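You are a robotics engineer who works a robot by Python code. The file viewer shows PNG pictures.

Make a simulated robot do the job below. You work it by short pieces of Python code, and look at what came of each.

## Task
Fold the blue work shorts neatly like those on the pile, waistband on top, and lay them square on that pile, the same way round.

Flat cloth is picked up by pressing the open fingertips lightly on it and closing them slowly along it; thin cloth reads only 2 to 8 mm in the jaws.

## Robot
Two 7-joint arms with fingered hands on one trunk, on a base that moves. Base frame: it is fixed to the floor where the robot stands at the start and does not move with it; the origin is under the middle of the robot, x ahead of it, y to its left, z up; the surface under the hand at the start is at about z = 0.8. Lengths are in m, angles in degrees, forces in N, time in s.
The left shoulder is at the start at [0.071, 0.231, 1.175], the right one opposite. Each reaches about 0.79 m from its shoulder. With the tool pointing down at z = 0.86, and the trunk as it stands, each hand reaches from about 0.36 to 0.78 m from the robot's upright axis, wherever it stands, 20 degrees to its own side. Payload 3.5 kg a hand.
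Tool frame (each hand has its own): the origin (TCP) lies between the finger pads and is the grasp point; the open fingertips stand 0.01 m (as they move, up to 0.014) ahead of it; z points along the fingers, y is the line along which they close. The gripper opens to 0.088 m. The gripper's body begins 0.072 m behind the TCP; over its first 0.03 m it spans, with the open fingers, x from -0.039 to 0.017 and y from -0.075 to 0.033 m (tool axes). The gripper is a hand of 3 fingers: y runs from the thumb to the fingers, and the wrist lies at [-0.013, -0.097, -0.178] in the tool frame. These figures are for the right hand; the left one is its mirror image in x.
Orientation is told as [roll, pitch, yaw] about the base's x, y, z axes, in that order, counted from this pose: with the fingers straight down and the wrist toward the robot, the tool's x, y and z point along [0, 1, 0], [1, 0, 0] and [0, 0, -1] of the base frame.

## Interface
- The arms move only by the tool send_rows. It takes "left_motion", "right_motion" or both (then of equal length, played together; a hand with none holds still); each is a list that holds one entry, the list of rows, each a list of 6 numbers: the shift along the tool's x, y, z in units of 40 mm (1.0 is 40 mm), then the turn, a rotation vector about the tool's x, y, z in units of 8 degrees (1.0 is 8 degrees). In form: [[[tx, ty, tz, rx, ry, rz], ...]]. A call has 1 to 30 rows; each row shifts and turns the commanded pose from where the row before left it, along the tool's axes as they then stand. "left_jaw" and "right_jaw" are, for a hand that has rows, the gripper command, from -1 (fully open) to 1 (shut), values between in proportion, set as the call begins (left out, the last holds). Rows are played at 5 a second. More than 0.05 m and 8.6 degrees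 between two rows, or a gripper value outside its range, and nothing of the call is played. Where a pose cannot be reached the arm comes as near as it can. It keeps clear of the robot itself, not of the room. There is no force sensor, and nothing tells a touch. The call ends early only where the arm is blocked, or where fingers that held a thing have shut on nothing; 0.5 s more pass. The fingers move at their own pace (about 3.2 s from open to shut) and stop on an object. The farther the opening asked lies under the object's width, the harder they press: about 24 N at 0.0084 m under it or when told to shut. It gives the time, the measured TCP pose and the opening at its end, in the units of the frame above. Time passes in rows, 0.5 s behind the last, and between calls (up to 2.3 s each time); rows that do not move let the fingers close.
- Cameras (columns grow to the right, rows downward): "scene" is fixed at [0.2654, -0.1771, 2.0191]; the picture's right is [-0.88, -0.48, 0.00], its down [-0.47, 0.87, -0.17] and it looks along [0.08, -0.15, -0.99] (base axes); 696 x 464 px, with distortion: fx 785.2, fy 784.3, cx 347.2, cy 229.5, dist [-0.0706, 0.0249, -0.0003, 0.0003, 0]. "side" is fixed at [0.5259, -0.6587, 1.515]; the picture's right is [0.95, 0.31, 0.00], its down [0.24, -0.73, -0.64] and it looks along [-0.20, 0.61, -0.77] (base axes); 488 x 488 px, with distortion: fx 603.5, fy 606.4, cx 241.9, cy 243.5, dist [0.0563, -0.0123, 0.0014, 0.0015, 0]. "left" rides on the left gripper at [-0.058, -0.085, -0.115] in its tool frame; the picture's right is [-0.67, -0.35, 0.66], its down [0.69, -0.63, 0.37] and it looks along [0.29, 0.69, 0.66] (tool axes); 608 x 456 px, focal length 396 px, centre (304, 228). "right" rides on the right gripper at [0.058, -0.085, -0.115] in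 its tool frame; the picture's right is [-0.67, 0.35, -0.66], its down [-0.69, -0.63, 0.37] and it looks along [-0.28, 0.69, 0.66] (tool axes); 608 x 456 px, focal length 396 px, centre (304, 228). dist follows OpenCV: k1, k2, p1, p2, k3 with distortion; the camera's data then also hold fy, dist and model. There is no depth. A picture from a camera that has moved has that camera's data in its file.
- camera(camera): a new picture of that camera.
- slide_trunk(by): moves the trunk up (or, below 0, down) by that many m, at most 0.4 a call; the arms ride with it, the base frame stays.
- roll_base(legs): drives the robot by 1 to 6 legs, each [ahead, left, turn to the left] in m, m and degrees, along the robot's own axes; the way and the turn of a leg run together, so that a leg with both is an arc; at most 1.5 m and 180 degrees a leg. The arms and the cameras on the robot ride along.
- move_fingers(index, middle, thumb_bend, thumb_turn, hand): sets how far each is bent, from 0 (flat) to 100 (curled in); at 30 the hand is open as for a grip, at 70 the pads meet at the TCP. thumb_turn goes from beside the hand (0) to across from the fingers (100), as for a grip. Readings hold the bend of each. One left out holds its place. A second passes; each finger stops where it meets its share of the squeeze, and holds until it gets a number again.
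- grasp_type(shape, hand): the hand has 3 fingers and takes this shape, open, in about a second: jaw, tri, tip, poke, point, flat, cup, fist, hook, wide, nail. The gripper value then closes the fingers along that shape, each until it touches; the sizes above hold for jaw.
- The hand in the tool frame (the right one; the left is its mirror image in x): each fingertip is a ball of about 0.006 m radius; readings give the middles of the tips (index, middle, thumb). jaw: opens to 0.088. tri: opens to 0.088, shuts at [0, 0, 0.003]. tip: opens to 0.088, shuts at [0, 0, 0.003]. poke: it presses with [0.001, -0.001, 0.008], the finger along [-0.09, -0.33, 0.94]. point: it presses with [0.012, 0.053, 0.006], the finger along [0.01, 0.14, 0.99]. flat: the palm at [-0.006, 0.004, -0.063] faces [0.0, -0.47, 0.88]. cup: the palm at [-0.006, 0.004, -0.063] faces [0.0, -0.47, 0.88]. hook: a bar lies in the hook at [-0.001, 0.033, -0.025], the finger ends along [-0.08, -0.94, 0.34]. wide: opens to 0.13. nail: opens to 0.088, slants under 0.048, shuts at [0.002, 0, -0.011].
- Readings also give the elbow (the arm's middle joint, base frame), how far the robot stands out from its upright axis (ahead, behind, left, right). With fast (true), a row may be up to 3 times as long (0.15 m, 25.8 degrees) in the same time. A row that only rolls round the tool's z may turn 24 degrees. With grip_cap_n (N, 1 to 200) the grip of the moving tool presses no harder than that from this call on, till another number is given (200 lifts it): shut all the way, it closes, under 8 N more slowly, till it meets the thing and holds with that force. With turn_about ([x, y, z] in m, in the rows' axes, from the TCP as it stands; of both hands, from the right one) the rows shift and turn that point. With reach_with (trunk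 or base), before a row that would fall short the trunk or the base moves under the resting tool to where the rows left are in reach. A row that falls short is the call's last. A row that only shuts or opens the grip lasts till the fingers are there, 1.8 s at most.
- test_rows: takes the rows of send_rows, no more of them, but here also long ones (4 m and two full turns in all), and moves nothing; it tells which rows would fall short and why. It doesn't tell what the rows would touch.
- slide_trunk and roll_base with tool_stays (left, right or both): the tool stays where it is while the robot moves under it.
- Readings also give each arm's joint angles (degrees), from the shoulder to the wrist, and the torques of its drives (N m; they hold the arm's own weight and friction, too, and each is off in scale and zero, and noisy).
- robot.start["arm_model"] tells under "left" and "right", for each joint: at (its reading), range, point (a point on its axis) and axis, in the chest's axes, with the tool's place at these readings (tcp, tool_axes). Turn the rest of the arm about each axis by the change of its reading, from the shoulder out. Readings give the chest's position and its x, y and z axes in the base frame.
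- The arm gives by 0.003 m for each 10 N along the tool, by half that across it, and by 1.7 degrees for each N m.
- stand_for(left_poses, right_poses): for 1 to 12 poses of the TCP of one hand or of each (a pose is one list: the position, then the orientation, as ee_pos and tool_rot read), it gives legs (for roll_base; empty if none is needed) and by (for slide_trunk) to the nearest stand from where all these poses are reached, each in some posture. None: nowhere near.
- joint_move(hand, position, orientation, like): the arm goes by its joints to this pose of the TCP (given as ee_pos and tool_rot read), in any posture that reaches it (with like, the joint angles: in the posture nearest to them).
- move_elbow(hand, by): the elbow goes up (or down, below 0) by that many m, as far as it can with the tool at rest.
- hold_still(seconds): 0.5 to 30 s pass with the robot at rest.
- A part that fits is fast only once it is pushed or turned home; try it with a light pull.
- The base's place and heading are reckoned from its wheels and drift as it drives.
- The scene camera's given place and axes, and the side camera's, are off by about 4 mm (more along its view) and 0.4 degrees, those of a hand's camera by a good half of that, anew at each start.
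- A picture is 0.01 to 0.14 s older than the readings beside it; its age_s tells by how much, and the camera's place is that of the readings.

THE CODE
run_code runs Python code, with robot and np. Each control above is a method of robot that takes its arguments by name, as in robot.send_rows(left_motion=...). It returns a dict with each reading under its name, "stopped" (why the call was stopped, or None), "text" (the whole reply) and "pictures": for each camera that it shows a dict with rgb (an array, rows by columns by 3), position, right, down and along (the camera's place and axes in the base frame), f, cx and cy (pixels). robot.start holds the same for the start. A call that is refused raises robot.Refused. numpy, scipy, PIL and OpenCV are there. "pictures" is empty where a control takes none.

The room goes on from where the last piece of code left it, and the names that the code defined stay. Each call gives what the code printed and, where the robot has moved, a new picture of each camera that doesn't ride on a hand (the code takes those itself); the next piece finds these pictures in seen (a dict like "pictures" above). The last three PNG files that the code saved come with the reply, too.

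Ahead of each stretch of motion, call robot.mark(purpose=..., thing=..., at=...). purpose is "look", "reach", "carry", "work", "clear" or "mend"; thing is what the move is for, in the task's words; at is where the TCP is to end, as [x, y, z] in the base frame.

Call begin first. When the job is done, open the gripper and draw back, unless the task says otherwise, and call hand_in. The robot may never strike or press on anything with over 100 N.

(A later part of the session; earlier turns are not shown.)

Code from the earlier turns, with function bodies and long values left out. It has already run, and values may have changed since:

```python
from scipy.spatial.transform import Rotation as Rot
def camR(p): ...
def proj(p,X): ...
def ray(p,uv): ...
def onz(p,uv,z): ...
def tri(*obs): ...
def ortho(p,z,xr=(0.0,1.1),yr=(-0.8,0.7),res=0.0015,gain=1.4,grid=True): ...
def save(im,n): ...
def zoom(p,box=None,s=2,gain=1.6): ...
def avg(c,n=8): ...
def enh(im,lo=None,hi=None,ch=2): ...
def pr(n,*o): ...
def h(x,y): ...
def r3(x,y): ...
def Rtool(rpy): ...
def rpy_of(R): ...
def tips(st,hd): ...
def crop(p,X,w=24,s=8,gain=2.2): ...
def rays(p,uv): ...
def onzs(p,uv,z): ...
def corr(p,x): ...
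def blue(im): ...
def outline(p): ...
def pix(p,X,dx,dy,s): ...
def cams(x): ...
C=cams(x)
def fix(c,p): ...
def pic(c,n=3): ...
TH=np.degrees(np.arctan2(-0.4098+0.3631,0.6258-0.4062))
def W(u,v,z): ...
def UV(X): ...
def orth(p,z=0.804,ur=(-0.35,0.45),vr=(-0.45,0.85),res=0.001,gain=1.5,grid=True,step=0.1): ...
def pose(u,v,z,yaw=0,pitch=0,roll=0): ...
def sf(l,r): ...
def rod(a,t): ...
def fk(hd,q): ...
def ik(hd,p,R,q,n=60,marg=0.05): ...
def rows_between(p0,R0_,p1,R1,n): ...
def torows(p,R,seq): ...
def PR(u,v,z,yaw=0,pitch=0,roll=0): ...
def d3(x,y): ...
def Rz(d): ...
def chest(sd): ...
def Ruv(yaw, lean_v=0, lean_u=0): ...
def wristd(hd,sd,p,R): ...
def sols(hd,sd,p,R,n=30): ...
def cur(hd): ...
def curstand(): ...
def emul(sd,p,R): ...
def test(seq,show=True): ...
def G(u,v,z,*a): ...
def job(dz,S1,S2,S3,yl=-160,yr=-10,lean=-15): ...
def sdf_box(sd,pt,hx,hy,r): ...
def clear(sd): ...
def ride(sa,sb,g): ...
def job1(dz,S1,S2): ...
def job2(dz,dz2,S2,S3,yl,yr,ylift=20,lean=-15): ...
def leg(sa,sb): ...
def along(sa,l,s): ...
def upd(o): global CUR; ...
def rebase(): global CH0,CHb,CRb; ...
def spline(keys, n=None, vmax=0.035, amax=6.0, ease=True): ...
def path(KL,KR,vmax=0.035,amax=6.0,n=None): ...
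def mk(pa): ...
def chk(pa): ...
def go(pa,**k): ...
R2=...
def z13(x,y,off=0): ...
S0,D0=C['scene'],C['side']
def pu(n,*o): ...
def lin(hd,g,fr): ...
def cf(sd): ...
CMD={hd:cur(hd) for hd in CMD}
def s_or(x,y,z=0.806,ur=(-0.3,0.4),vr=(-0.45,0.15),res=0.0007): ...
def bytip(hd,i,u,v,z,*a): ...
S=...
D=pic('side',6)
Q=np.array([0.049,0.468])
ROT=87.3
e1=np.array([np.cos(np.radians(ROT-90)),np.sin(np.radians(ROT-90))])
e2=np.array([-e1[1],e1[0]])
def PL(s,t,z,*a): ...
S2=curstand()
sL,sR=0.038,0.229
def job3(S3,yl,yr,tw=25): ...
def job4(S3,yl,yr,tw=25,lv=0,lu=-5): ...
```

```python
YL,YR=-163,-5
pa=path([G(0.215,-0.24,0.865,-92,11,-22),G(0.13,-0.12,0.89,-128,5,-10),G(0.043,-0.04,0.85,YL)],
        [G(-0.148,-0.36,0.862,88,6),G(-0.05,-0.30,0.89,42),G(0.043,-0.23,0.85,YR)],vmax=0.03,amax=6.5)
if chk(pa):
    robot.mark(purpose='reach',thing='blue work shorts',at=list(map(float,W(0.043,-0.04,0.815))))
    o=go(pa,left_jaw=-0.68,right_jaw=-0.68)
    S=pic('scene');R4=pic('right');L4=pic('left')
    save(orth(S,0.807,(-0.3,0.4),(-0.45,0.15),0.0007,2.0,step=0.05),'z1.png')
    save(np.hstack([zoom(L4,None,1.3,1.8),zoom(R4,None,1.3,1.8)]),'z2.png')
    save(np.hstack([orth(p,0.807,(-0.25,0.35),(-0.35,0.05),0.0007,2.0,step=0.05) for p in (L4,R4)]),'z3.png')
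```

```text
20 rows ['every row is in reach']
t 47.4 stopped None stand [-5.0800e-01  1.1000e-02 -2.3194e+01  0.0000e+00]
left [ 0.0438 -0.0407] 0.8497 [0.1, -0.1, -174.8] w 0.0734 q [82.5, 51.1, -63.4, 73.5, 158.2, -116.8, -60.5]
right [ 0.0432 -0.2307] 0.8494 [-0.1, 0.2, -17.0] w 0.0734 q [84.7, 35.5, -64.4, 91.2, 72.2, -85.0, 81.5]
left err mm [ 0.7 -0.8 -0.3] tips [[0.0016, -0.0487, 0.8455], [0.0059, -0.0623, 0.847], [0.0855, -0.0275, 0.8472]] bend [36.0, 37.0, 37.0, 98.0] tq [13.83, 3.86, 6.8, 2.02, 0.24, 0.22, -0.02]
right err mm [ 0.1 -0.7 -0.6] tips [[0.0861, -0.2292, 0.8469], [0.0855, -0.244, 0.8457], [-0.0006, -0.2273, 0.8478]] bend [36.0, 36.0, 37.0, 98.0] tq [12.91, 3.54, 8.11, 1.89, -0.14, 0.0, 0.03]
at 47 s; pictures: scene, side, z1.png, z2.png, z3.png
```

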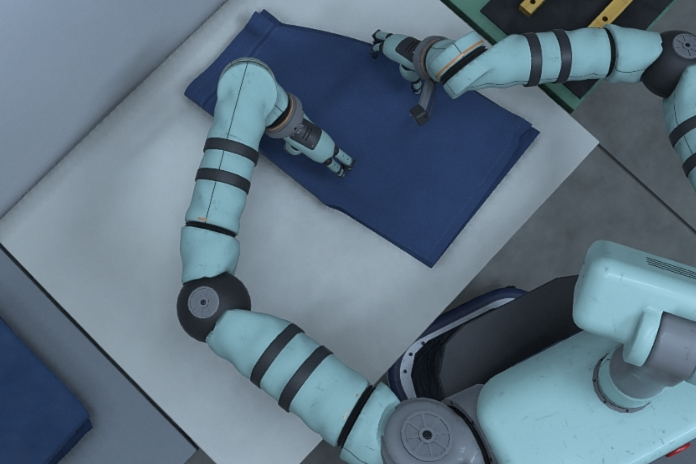

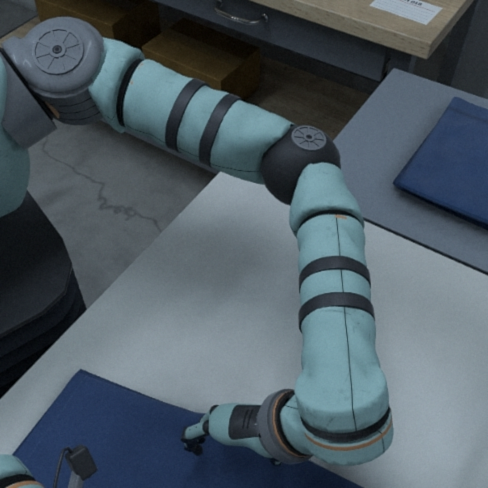

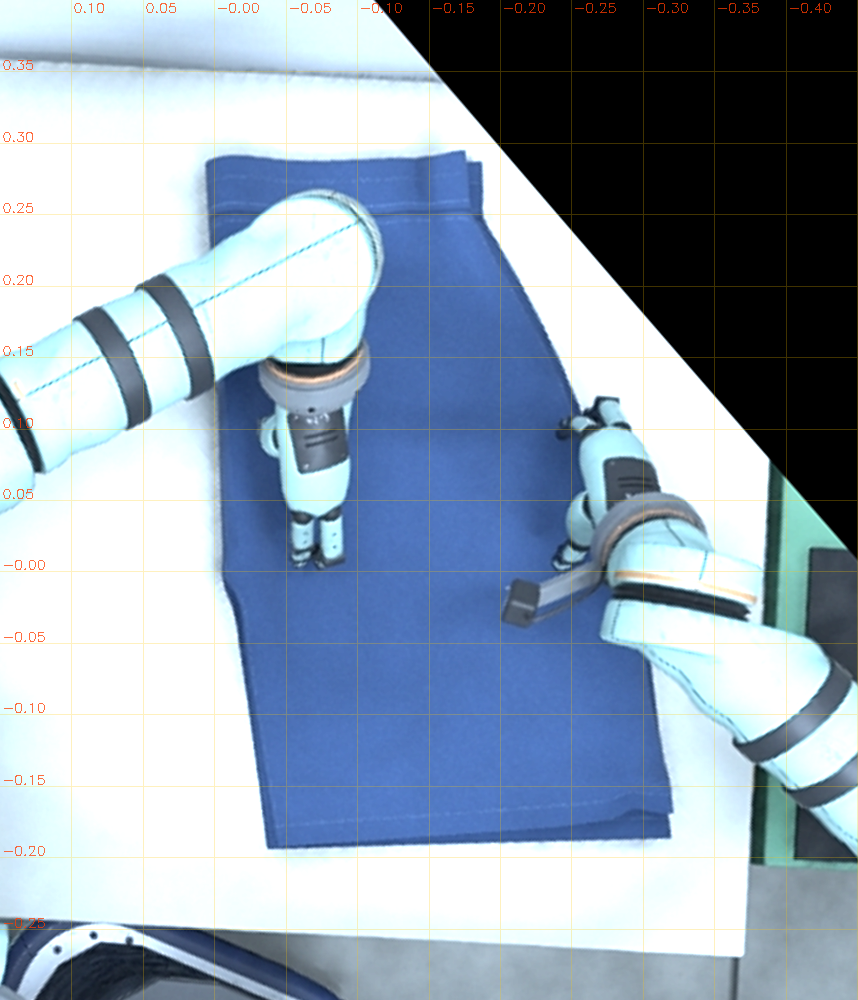

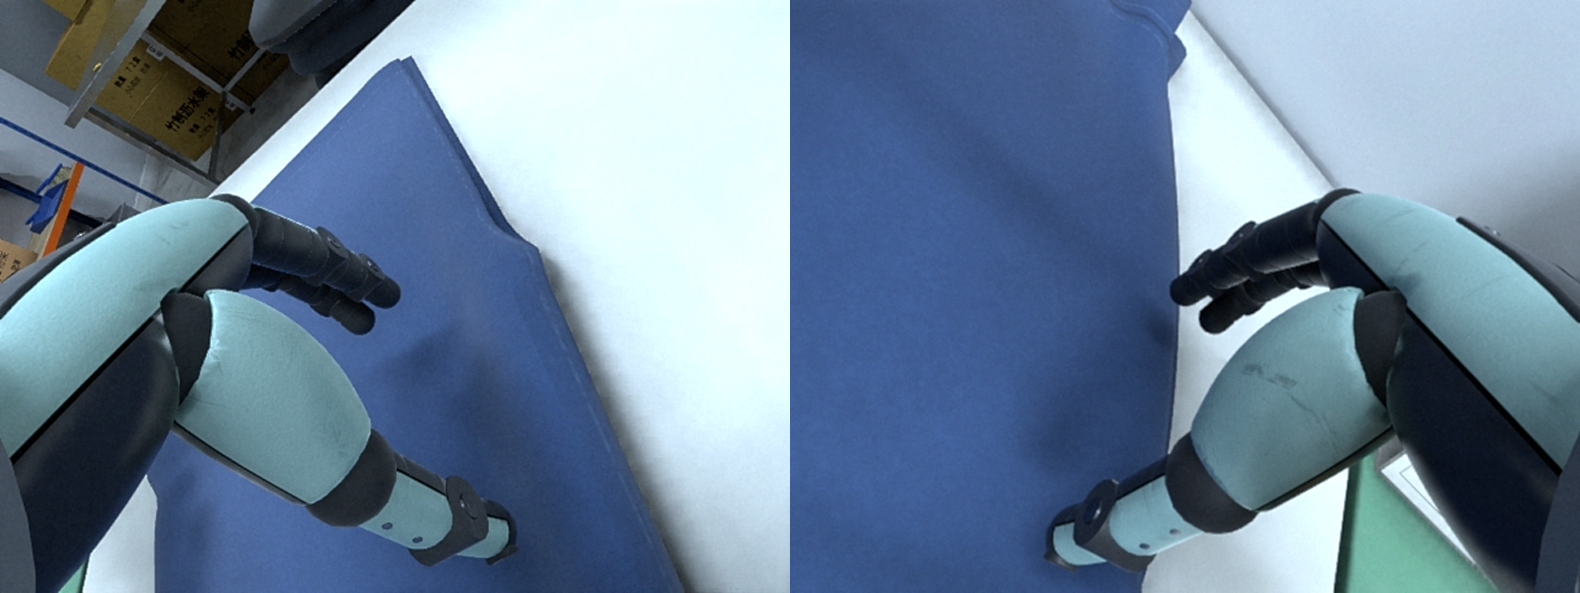

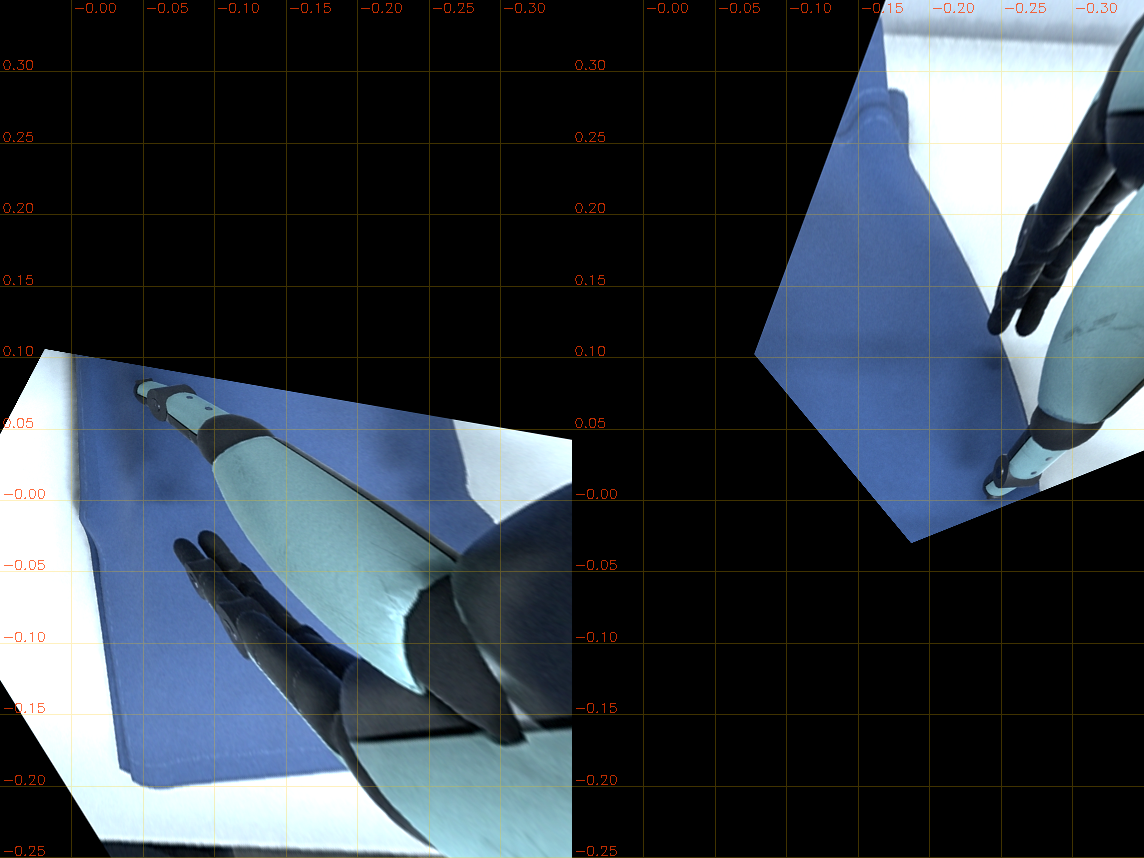

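```python
gA=G(0.042,-0.038,0.8118,YL,0,0.8); gB=G(0.043,-0.227,0.8118,YR,0,-1.0)
fr=[0.2,0.45,0.67,0.82,0.92,0.97,1.0]
pa={'left':lin('left',gA,fr),'right':lin('right',gB,fr)}
if chk(pa): o=go(pa)
```

```text
7 rows ['every row is in reach']
t 49.3 stopped None stand [-5.0800e-01  1.1000e-02 -2.3194e+01  1.0000e-03]
left [ 0.0423 -0.0387] 0.8129 [-0.3, -0.6, -174.7] w 0.0736 q [78.7, 48.8, -63.0, 71.1, 154.3, -115.1, -63.9]
right [ 0.0425 -0.2276] 0.8133 [0.3, -0.8, -17.1] w 0.0741 q [80.8, 33.9, -65.8, 90.1, 65.6, -80.8, 81.3]
left err mm [ 0.1 -0.7  1.1] tips [[0.0, -0.0468, 0.8091], [0.0044, -0.0603, 0.8105], [0.0839, -0.0254, 0.81]] bend [36.0, 36.0, 37.0, 98.0] tq [12.66, 3.37, 5.46, 1.52, -0.01, -0.13, -0.1]
right err mm [-0.6 -0.5  1.5] tips [[0.0854, -0.2262, 0.8116], [0.0841, -0.241, 0.8111], [-0.0013, -0.2242, 0.8109]] bend [36.0, 36.0, 37.0, 98.0] tq [10.42, 2.53, 5.72, 2.12, 0.16, 0.03, 0.03]
at 49 s; pictures: scene, side
```

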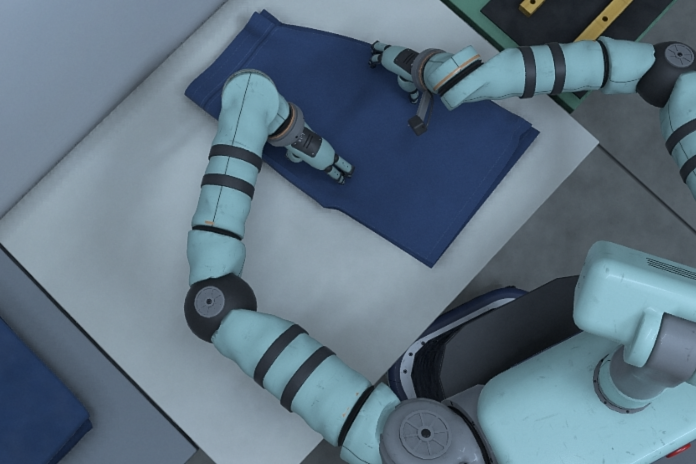

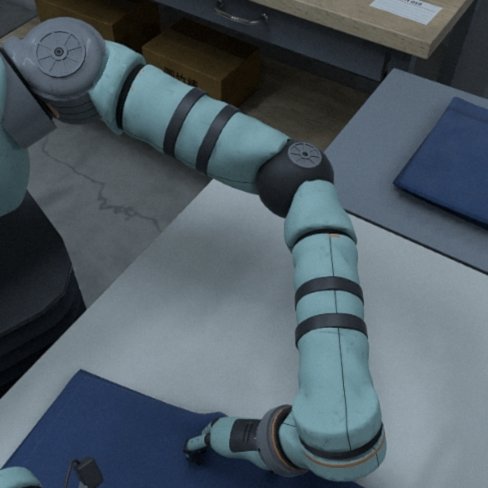

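```python
gA2=G(0.042,-0.038,0.8105,YL,0,0.5); gB2=G(0.043,-0.227,0.8108,YR,0,-0.5)
fr=[0.6]+[1]*14
pa={'left':lin('left',gA2,fr),'right':lin('right',gB2,fr)}
robot.mark(purpose='reach',thing='blue work shorts',at=list(map(float,gA2[0])))
o=go(pa,left_jaw=1,right_jaw=1)
S=pic('scene');R4=pic('right');L4=pic('left')
save(orth(S,0.807,(-0.3,0.4),(-0.45,0.15),0.0007,2.0,step=0.05),'z1.png')
save(np.hstack([zoom(L4,None,1.3,1.8),zoom(R4,None,1.3,1.8)]),'z2.png')
```

```text
t 52.8 stopped None stand [-5.0800e-01  1.1000e-02 -2.3194e+01  1.0000e-03]
left [ 0.041  -0.0391] 0.8142 [-0.3, -0.6, -174.7] w 0.0068 q [78.8, 48.7, -63.0, 71.1, 154.4, -115.1, -63.8]
right [ 0.0424 -0.2262] 0.8145 [0.0, -0.5, -17.0] w 0.007 q [81.1, 33.5, -65.8, 89.5, 66.1, -81.1, 81.0]
left err mm [-1.2 -0.9  3.7] tips [[0.0322, -0.0367, 0.8088], [0.0349, -0.0506, 0.8103], [0.0563, -0.0351, 0.8109]] bend [65.0, 67.0, 64.0, 100.0] tq [11.39, 3.82, 4.14, 1.11, -0.78, -0.49, -0.1]
right err mm [-0.4  0.9  3.7] tips [[0.0459, -0.2221, 0.8107], [0.0479, -0.2357, 0.81], [0.0232, -0.2234, 0.8114]] bend [70.0, 69.0, 61.0, 100.0] tq [8.7, 4.03, 4.07, -0.22, -0.03, -0.6, -0.11]
at 54 s; pictures: scene, side, z1.png, z2.png
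```

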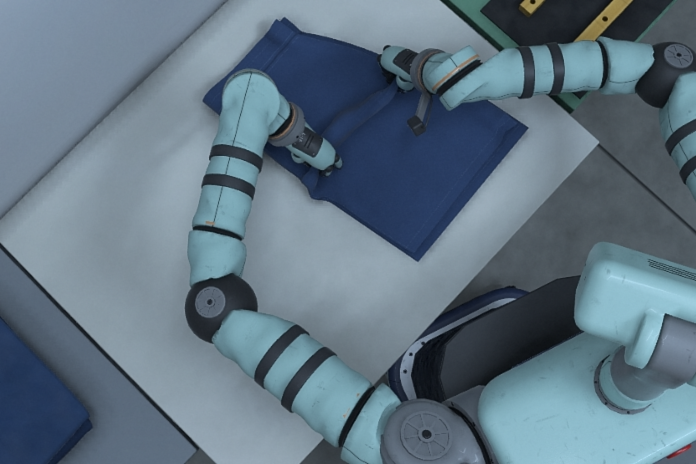

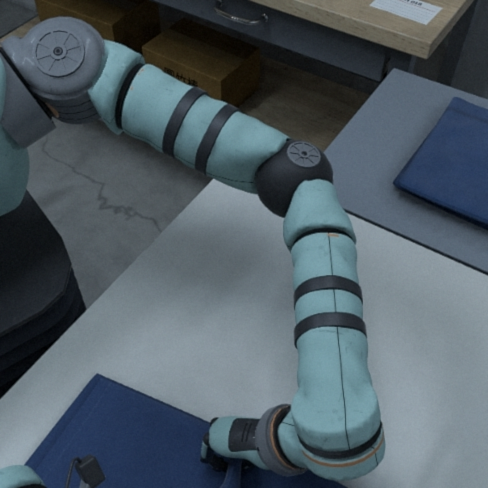

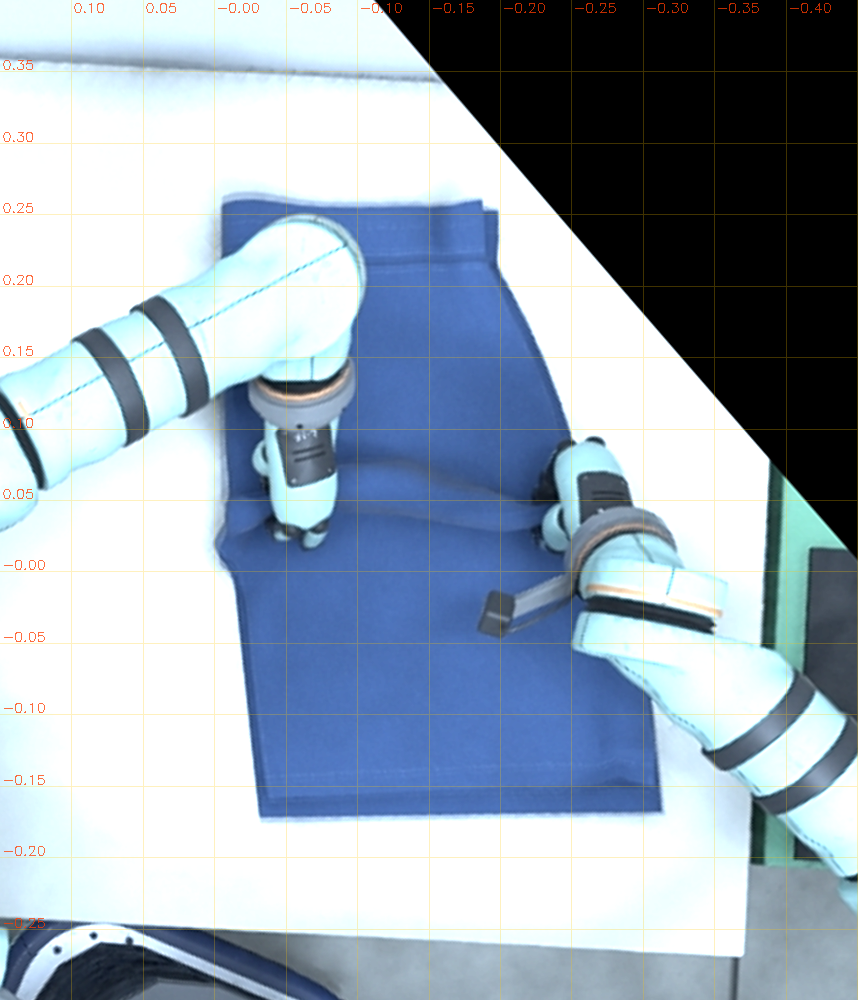

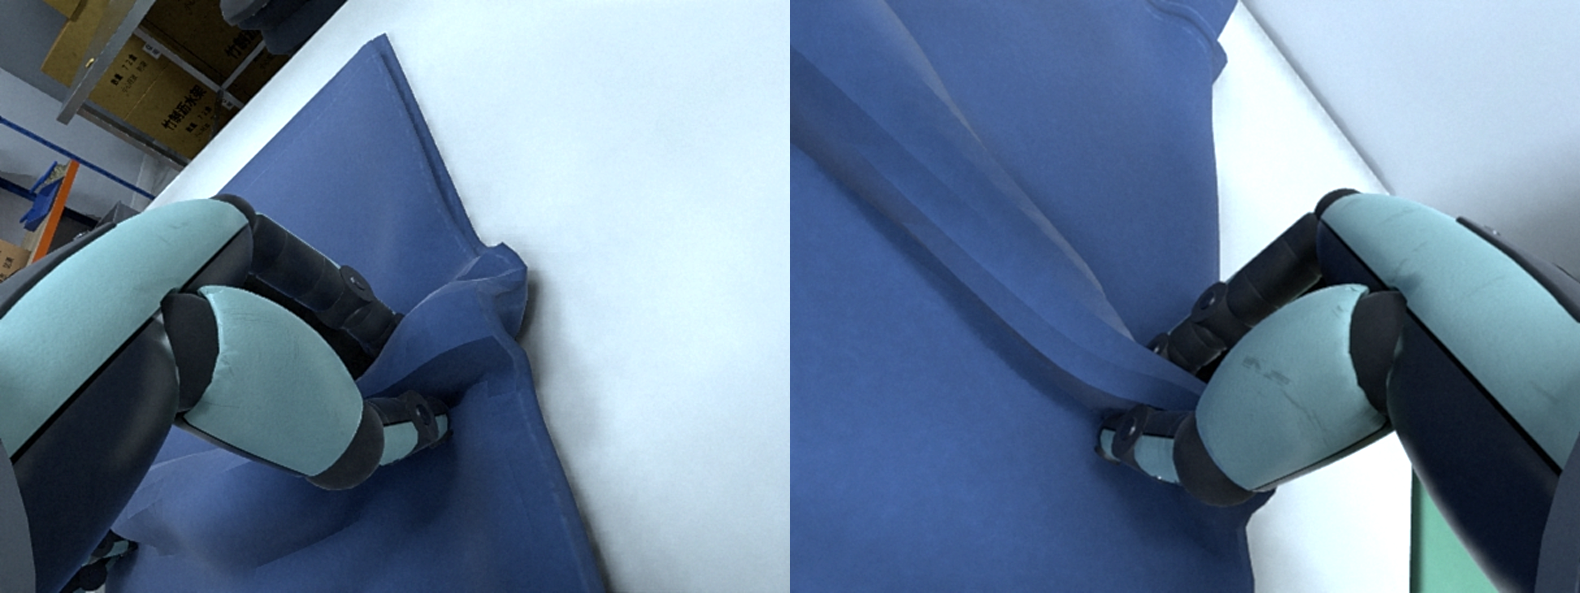

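```python
pa=path([G(0.042,-0.039,0.94,YL,4,-4)],[G(0.043,-0.226,0.94,YR,0,0)],vmax=0.018)
if chk(pa):
    robot.mark(purpose='work',thing='blue work shorts',at=list(map(float,W(0.042,-0.039,1.07))))
    o=go(pa)
    S=pic('scene');R4=pic('right');L4=pic('left')
    save(np.hstack([zoom(L4,None,1.3,1.8),zoom(R4,None,1.3,1.8)]),'z2.png')
```

```text
10 rows ['every row is in reach']
t 56.3 stopped None stand [-5.0800e-01  1.1000e-02 -2.3194e+01  0.0000e+00]
left [ 0.0425 -0.0395] 0.94 [4.8, 2.5, -175.1] w 0.0 q [88.1, 56.7, -57.6, 80.1, 164.2, -121.6, -52.4]
right [ 0.0438 -0.2265] 0.9402 [0.2, -0.1, -17.1] w 0.0 q [93.3, 37.6, -60.0, 92.1, 84.6, -94.0, 83.2]
left err mm [ 0.3 -0.6  0. ] tips [[0.0387, -0.0359, 0.9349], [0.0407, -0.0488, 0.9363], [0.0541, -0.037, 0.9392]] bend [70.0, 70.0, 66.0, 100.0] tq [14.37, 3.1, 6.68, 1.23, 0.34, 0.12, -0.06]
right err mm [ 0.7 -0.7  0.2] tips [[0.044, -0.2208, 0.9361], [0.0435, -0.2354, 0.9372], [0.0284, -0.2231, 0.9372]] bend [71.0, 72.0, 62.0, 100.0] tq [13.07, 4.02, 8.59, 0.07, -0.3, 0.03, -0.04]
at 57 s; pictures: scene, side, z2.png
```

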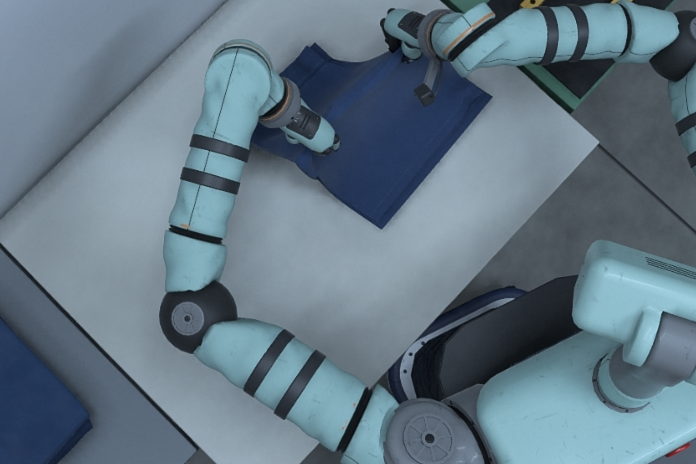

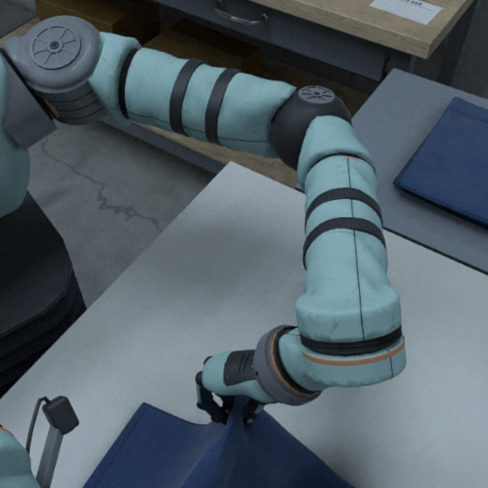

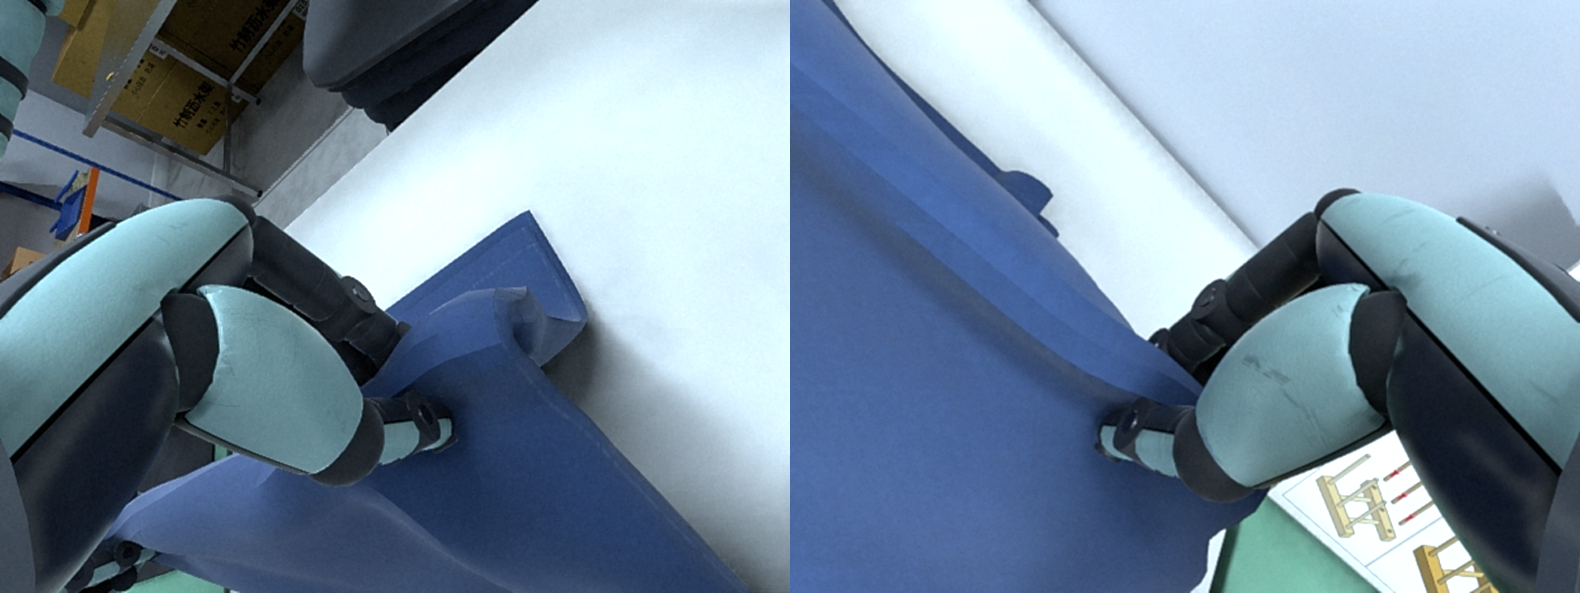

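```python
save(orth(S,0.807,(-0.2,0.3),(-0.4,0.1),0.0005,2.2,step=0.05),'z1.png')
save(zoom(L4,(0,300,300,456),4,2.2),'z2.png')
```

```text
at 57 s; pictures: z1.png, z2.png
```

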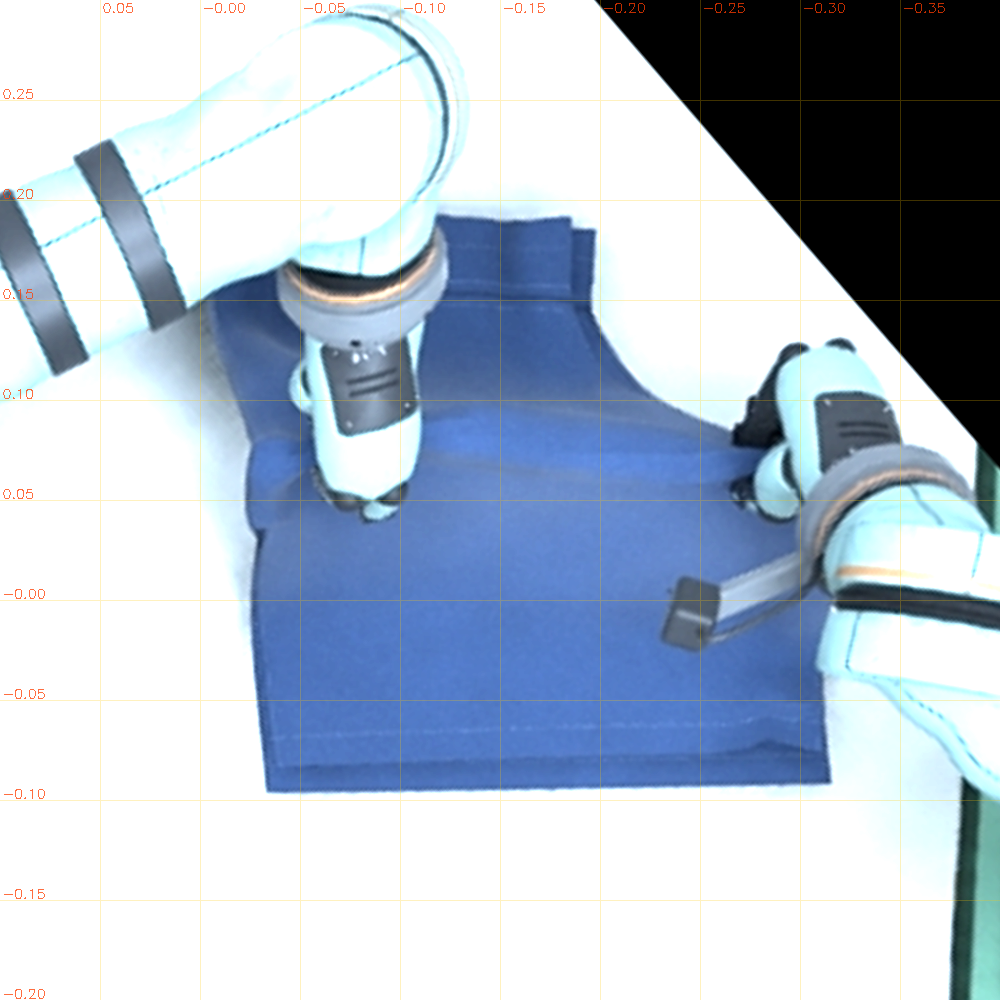

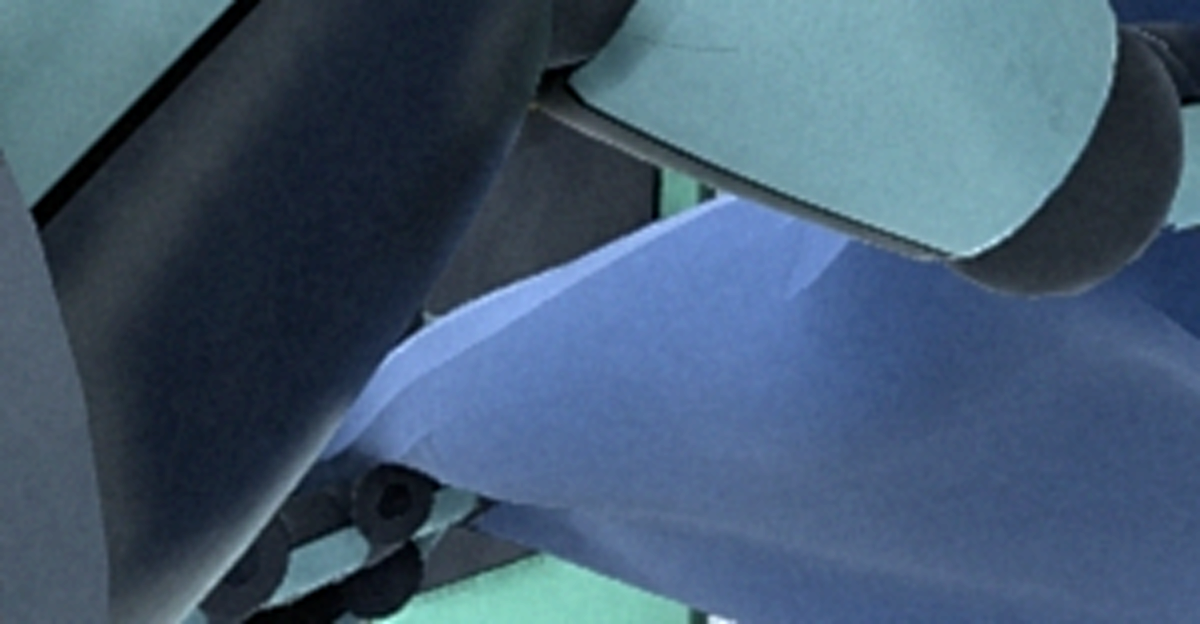

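```python
S2=curstand(); S3=(-0.445,0.54,23,0)
best=None
for um in (-0.49,-0.505,-0.52):
  for vm in (0.46,0.5,0.54):
    for pm in (10,17,23):
        Sm=(um,vm,pm,0); l1,l2=leg(S2,Sm),leg(Sm,S3)
        pts=[along(S2,l1,s) for s in np.linspace(0,1,21)]+[along(Sm,l2,s) for s in np.linspace(0,1,8)]
        c1=min(cf(p) for p in pts); c2=min(clear(p)[0] for p in pts)
        if c1>=0.034: print(Sm,c1,c2,min(clear(p)[2] for p in pts))
sL,sR=0.036,0.2235
endL=PL(sL-0.04,0.335,1.078,YL+ROT,0,-6); endR=PL(sR-0.04,0.335,1.078,YR+ROT,-12,-14)
cL,cR=ride(S3,S2,endL),ride(S3,S2,endR)
print(UV(cL[0]),UV(cR[0]),UV(endL[0]),UV(endR[0]))
from scipy.spatial.transform import Slerp
def mid(hd,g,f,z):
    p0,R0_=CMD[hd]; p=p0+(g[0]-p0)*f; p[2]=z
    return p,Slerp([0,1],Rot.from_matrix([R0_,g[1]]))(f).as_matrix()
def pairmid(f,z):
    a,b=mid('left',cL,f,z),mid('right',cR,f,z); c=(a[0]+b[0])/2; d=(a[0]-b[0]); d*=0.187/np.linalg.norm(d)
    return (c+d/2,a[1]),(c-d/2,b[1])
m1,m2=pairmid(0.15,1.01),pairmid(0.55,1.062)
pa=path([m1[0],m2[0],cL],[m1[1],m2[1],cR],vmax=0.018,amax=3.5)
chk(pa)
```

```text
[ 0.03183204 -0.17231814] [ 0.15510379 -0.31359915] [0.0607851  0.80281653] [0.24807695 0.79398407]
20 rows ['left hand would fall short: row 2, 3, 4, 5 (row 2: joint 5 at its end (1 is at the shoulder); short by 0.009 m and 0.0 degrees; another posture of the arm reaches the last pose; with reach_with the robot looks for a place from which the rows are in reach)']
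at 57 s; pictures: scene, side
```

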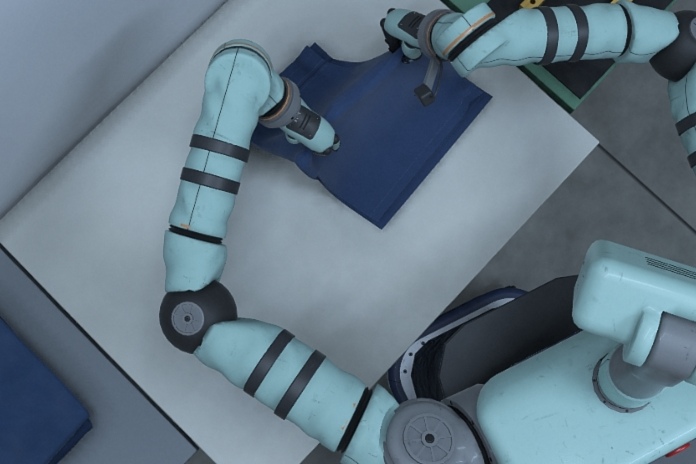

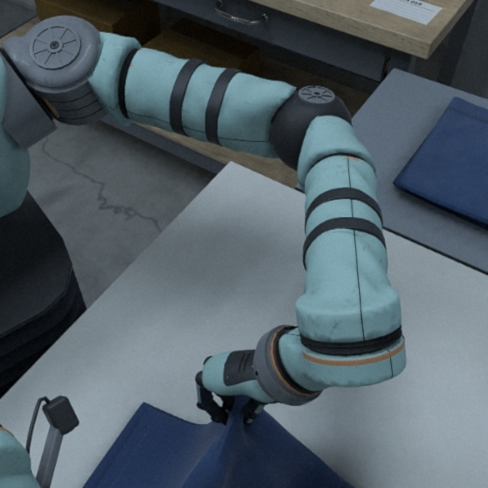

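```python
res_=[]
for um in (-0.50,-0.52,-0.54,-0.56):
  for vm in (0.44,0.48,0.52,0.55):
    for pm in (0,8,16,23,28):
        Sm=(um,vm,pm,0); l1,l2=leg(S2,Sm),leg(Sm,S3)
        p1=[along(S2,l1,s) for s in np.linspace(0,1,21)];p2=[along(Sm,l2,s) for s in np.linspace(0,1,8)]
        res_.append((min(min(cf(p) for p in p1),min(cf(p) for p in p2)),Sm,min(cf(p) for p in p1),min(clear(p)[0] for p in p1+p2),min(clear(p)[2] for p in p1+p2)))
for r in sorted(res_,key=lambda r:-r[0])[:14]: print(r)
m1,m2=pairmid(0.28,1.005),pairmid(0.62,1.06)
m1=((m1[0][0],Rz(TH)@Rot.from_euler('x',-5,degrees=True).as_matrix()@Rz(-TH)@m1[0][1]),m1[1])
pa=path([m1[0],m2[0],cL],[m1[1],m2[1],cR],vmax=0.018,amax=3.5)
chk(pa)
```

```text
(np.float64(0.035), (-0.56, 0.55, 0, 0), np.float64(0.036), np.float64(0.044), np.float64(0.079))
(np.float64(0.034), (-0.56, 0.44, 28, 0), np.float64(0.036), np.float64(0.04), np.float64(0.079))
(np.float64(0.034), (-0.56, 0.52, 8, 0), np.float64(0.034), np.float64(0.043), np.float64(0.079))
(np.float64(0.033), (-0.56, 0.48, 16, 0), np.float64(0.035), np.float64(0.042), np.float64(0.079))
(np.float64(0.032), (-0.56, 0.48, 23, 0), np.float64(0.032), np.float64(0.04), np.float64(0.079))
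(np.float64(0.032), (-0.56, 0.55, 8, 0), np.float64(0.032), np.float64(0.043), np.float64(0.079))
(np.float64(0.031), (-0.56, 0.48, 28, 0), np.float64(0.031), np.float64(0.038), np.float64(0.079))
(np.float64(0.031), (-0.56, 0.52, 0, 0), np.float64(0.039), np.float64(0.044), np.float64(0.079))
(np.float64(0.031), (-0.56, 0.52, 16, 0), np.float64(0.031), np.float64(0.041), np.float64(0.079))
(np.float64(0.03), (-0.54, 0.44, 28, 0), np.float64(0.03), np.float64(0.037), np.float64(0.079))
(np.float64(0.03), (-0.56, 0.44, 23, 0), np.float64(0.038), np.float64(0.041), np.float64(0.079))
(np.float64(0.029), (-0.54, 0.55, 0, 0), np.float64(0.029), np.float64(0.043), np.float64(0.079))
(np.float64(0.029), (-0.56, 0.52, 23, 0), np.float64(0.029), np.float64(0.038), np.float64(0.079))
(np.float64(0.028), (-0.54, 0.48, 16, 0), np.float64(0.028), np.float64(0.039), np.float64(0.079))
18 rows ['every row is in reach']
at 57 s; pictures: scene, side
```

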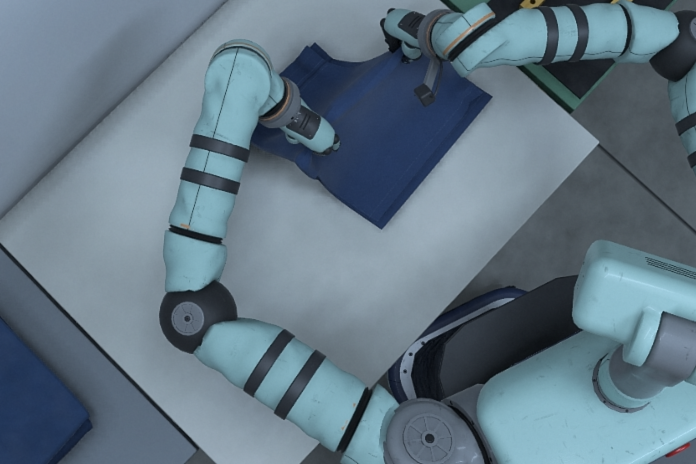

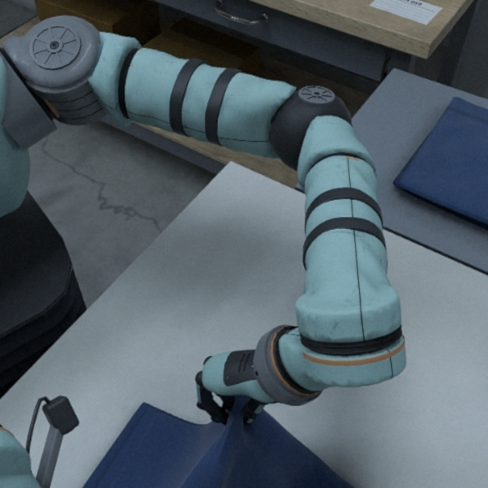

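```python
robot.mark(purpose='carry',thing='blue work shorts',at=list(map(float,PL(sL,0.03,0.845,0)[0])))
o=go(pa)
S=pic('scene');R4=pic('right');L4=pic('left')
save(np.hstack([zoom(L4,None,1.3,1.8),zoom(R4,None,1.3,1.8)]),'z2.png')
```

```text
t 60.8 stopped None stand [-5.0800e-01  1.1000e-02 -2.3194e+01  1.0000e-03]
left [ 0.0323 -0.1735] 1.0782 [5.8, -1.4, -134.1] w 0.0 q [104.7, 46.7, -54.2, 72.5, 147.1, -99.1, -16.4]
right [ 0.1569 -0.3149] 1.0781 [-12.5, -13.5, 27.2] w 0.0 q [103.6, 28.5, -36.7, 40.7, 102.6, -78.6, -14.4]
left err mm [ 0.2 -1.2 -0.2] tips [[0.0275, -0.1727, 1.075], [0.0361, -0.1823, 1.0752], [0.0418, -0.1645, 1.076]] bend [70.0, 70.0, 66.0, 100.0] tq [15.21, 2.26, 6.88, 1.1, 0.56, 0.25, -0.02]
right err mm [ 1.5 -1.7 -0.3] tips [[0.1556, -0.311, 1.0745], [0.1634, -0.3217, 1.0772], [0.1444, -0.3209, 1.0702]] bend [71.0, 72.0, 63.0, 99.0] tq [14.78, 4.72, 4.89, 2.92, -0.1, 0.48, -0.04]
at 62 s; pictures: scene, side, z2.png
```

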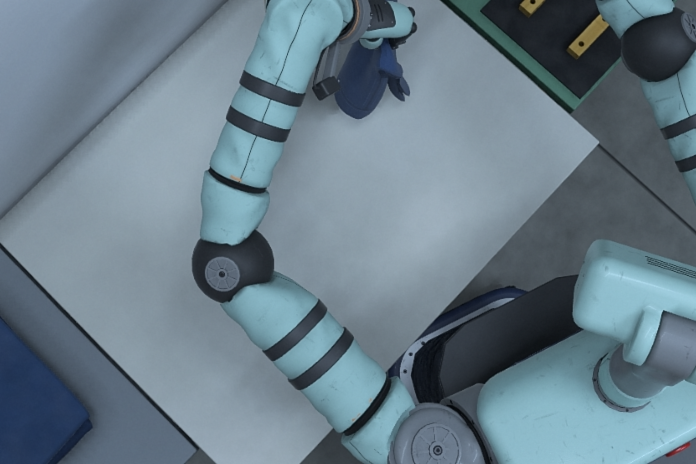

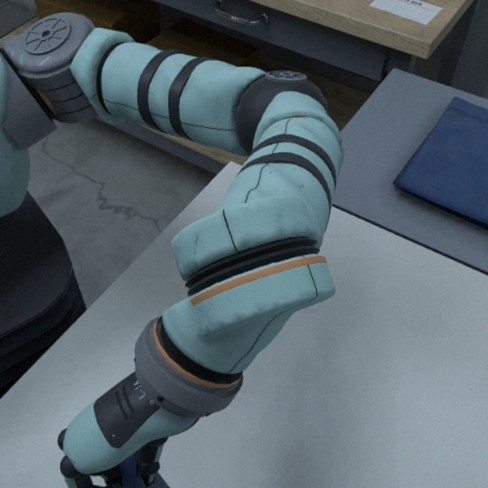

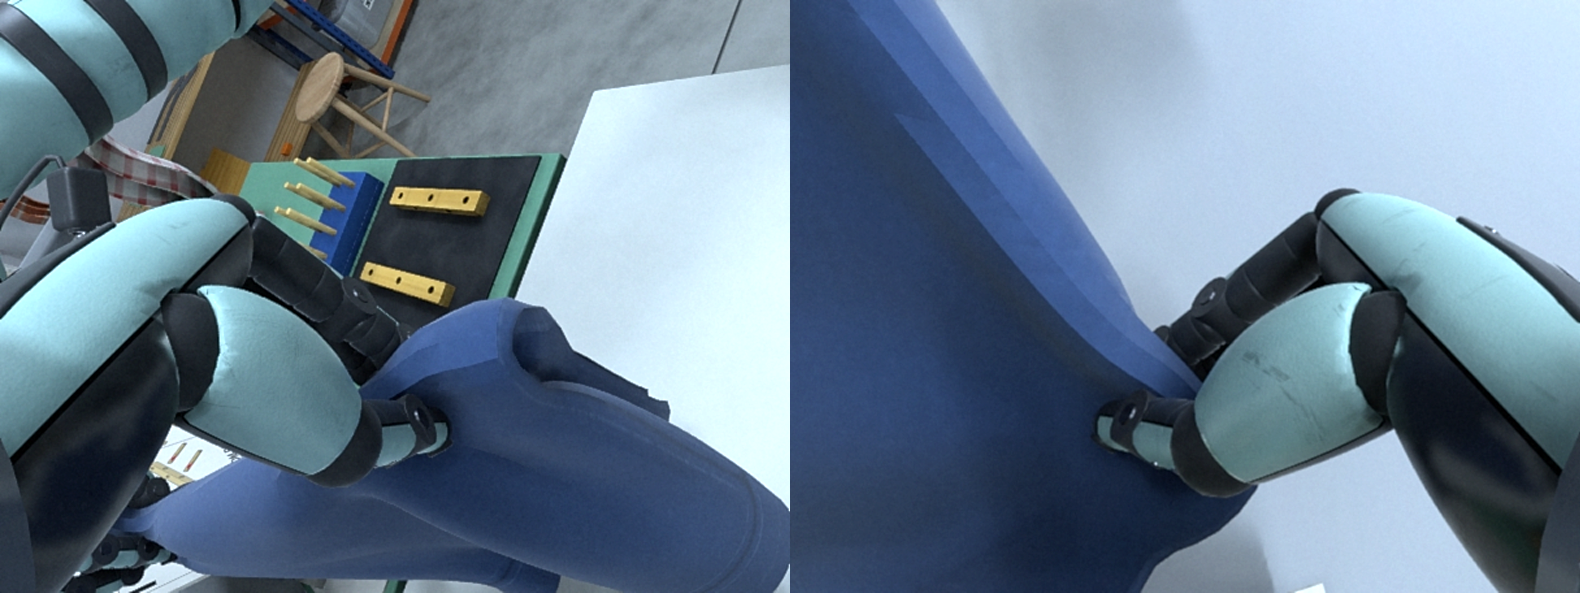

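```python
Sm=(-0.56,0.52,8,0); l1=leg(curstand(),Sm)
f=0.46
Sh=along(curstand(),l1,f); print(Sh,UV(ride(curstand(),Sh,CMD['left'])[0]))
robot.mark(purpose='carry',thing='blue work shorts',at=list(map(float,PL(sL,0.03,0.845,0)[0])))
o=upd(robot.roll_base(legs=[[x*f for x in l1]]))
CMD={hd:cur(hd) for hd in CMD}
S=pic('scene');D=pic('side');R4=pic('right');L4=pic('left')
save(zoom(D,None,2.5,2.0),'z1.png')
save(zoom(S,(0,60,450,464),2.5,2.0),'z2.png')
```

```text
(np.float64(-0.4972219560055886), np.float64(0.24830902945359984), np.float64(-8.844956386042849), np.float64(0.0006999999999999229)) [0.07109976 0.20470255]
t 64.0 stopped None stand [-4.960e-01  2.480e-01 -8.294e+00  1.000e-03]
left [0.0725 0.2065] 1.0779 [5.7, -1.4, -119.3] w 0.0 q [104.6, 46.7, -54.2, 72.5, 147.1, -99.1, -16.5]
right [0.2284 0.1016] 1.0779 [-12.6, -13.4, 42.0] w 0.0 q [103.4, 28.7, -36.8, 41.3, 102.5, -78.6, -14.0]
at 69 s; pictures: scene, side, z1.png, z2.png
```

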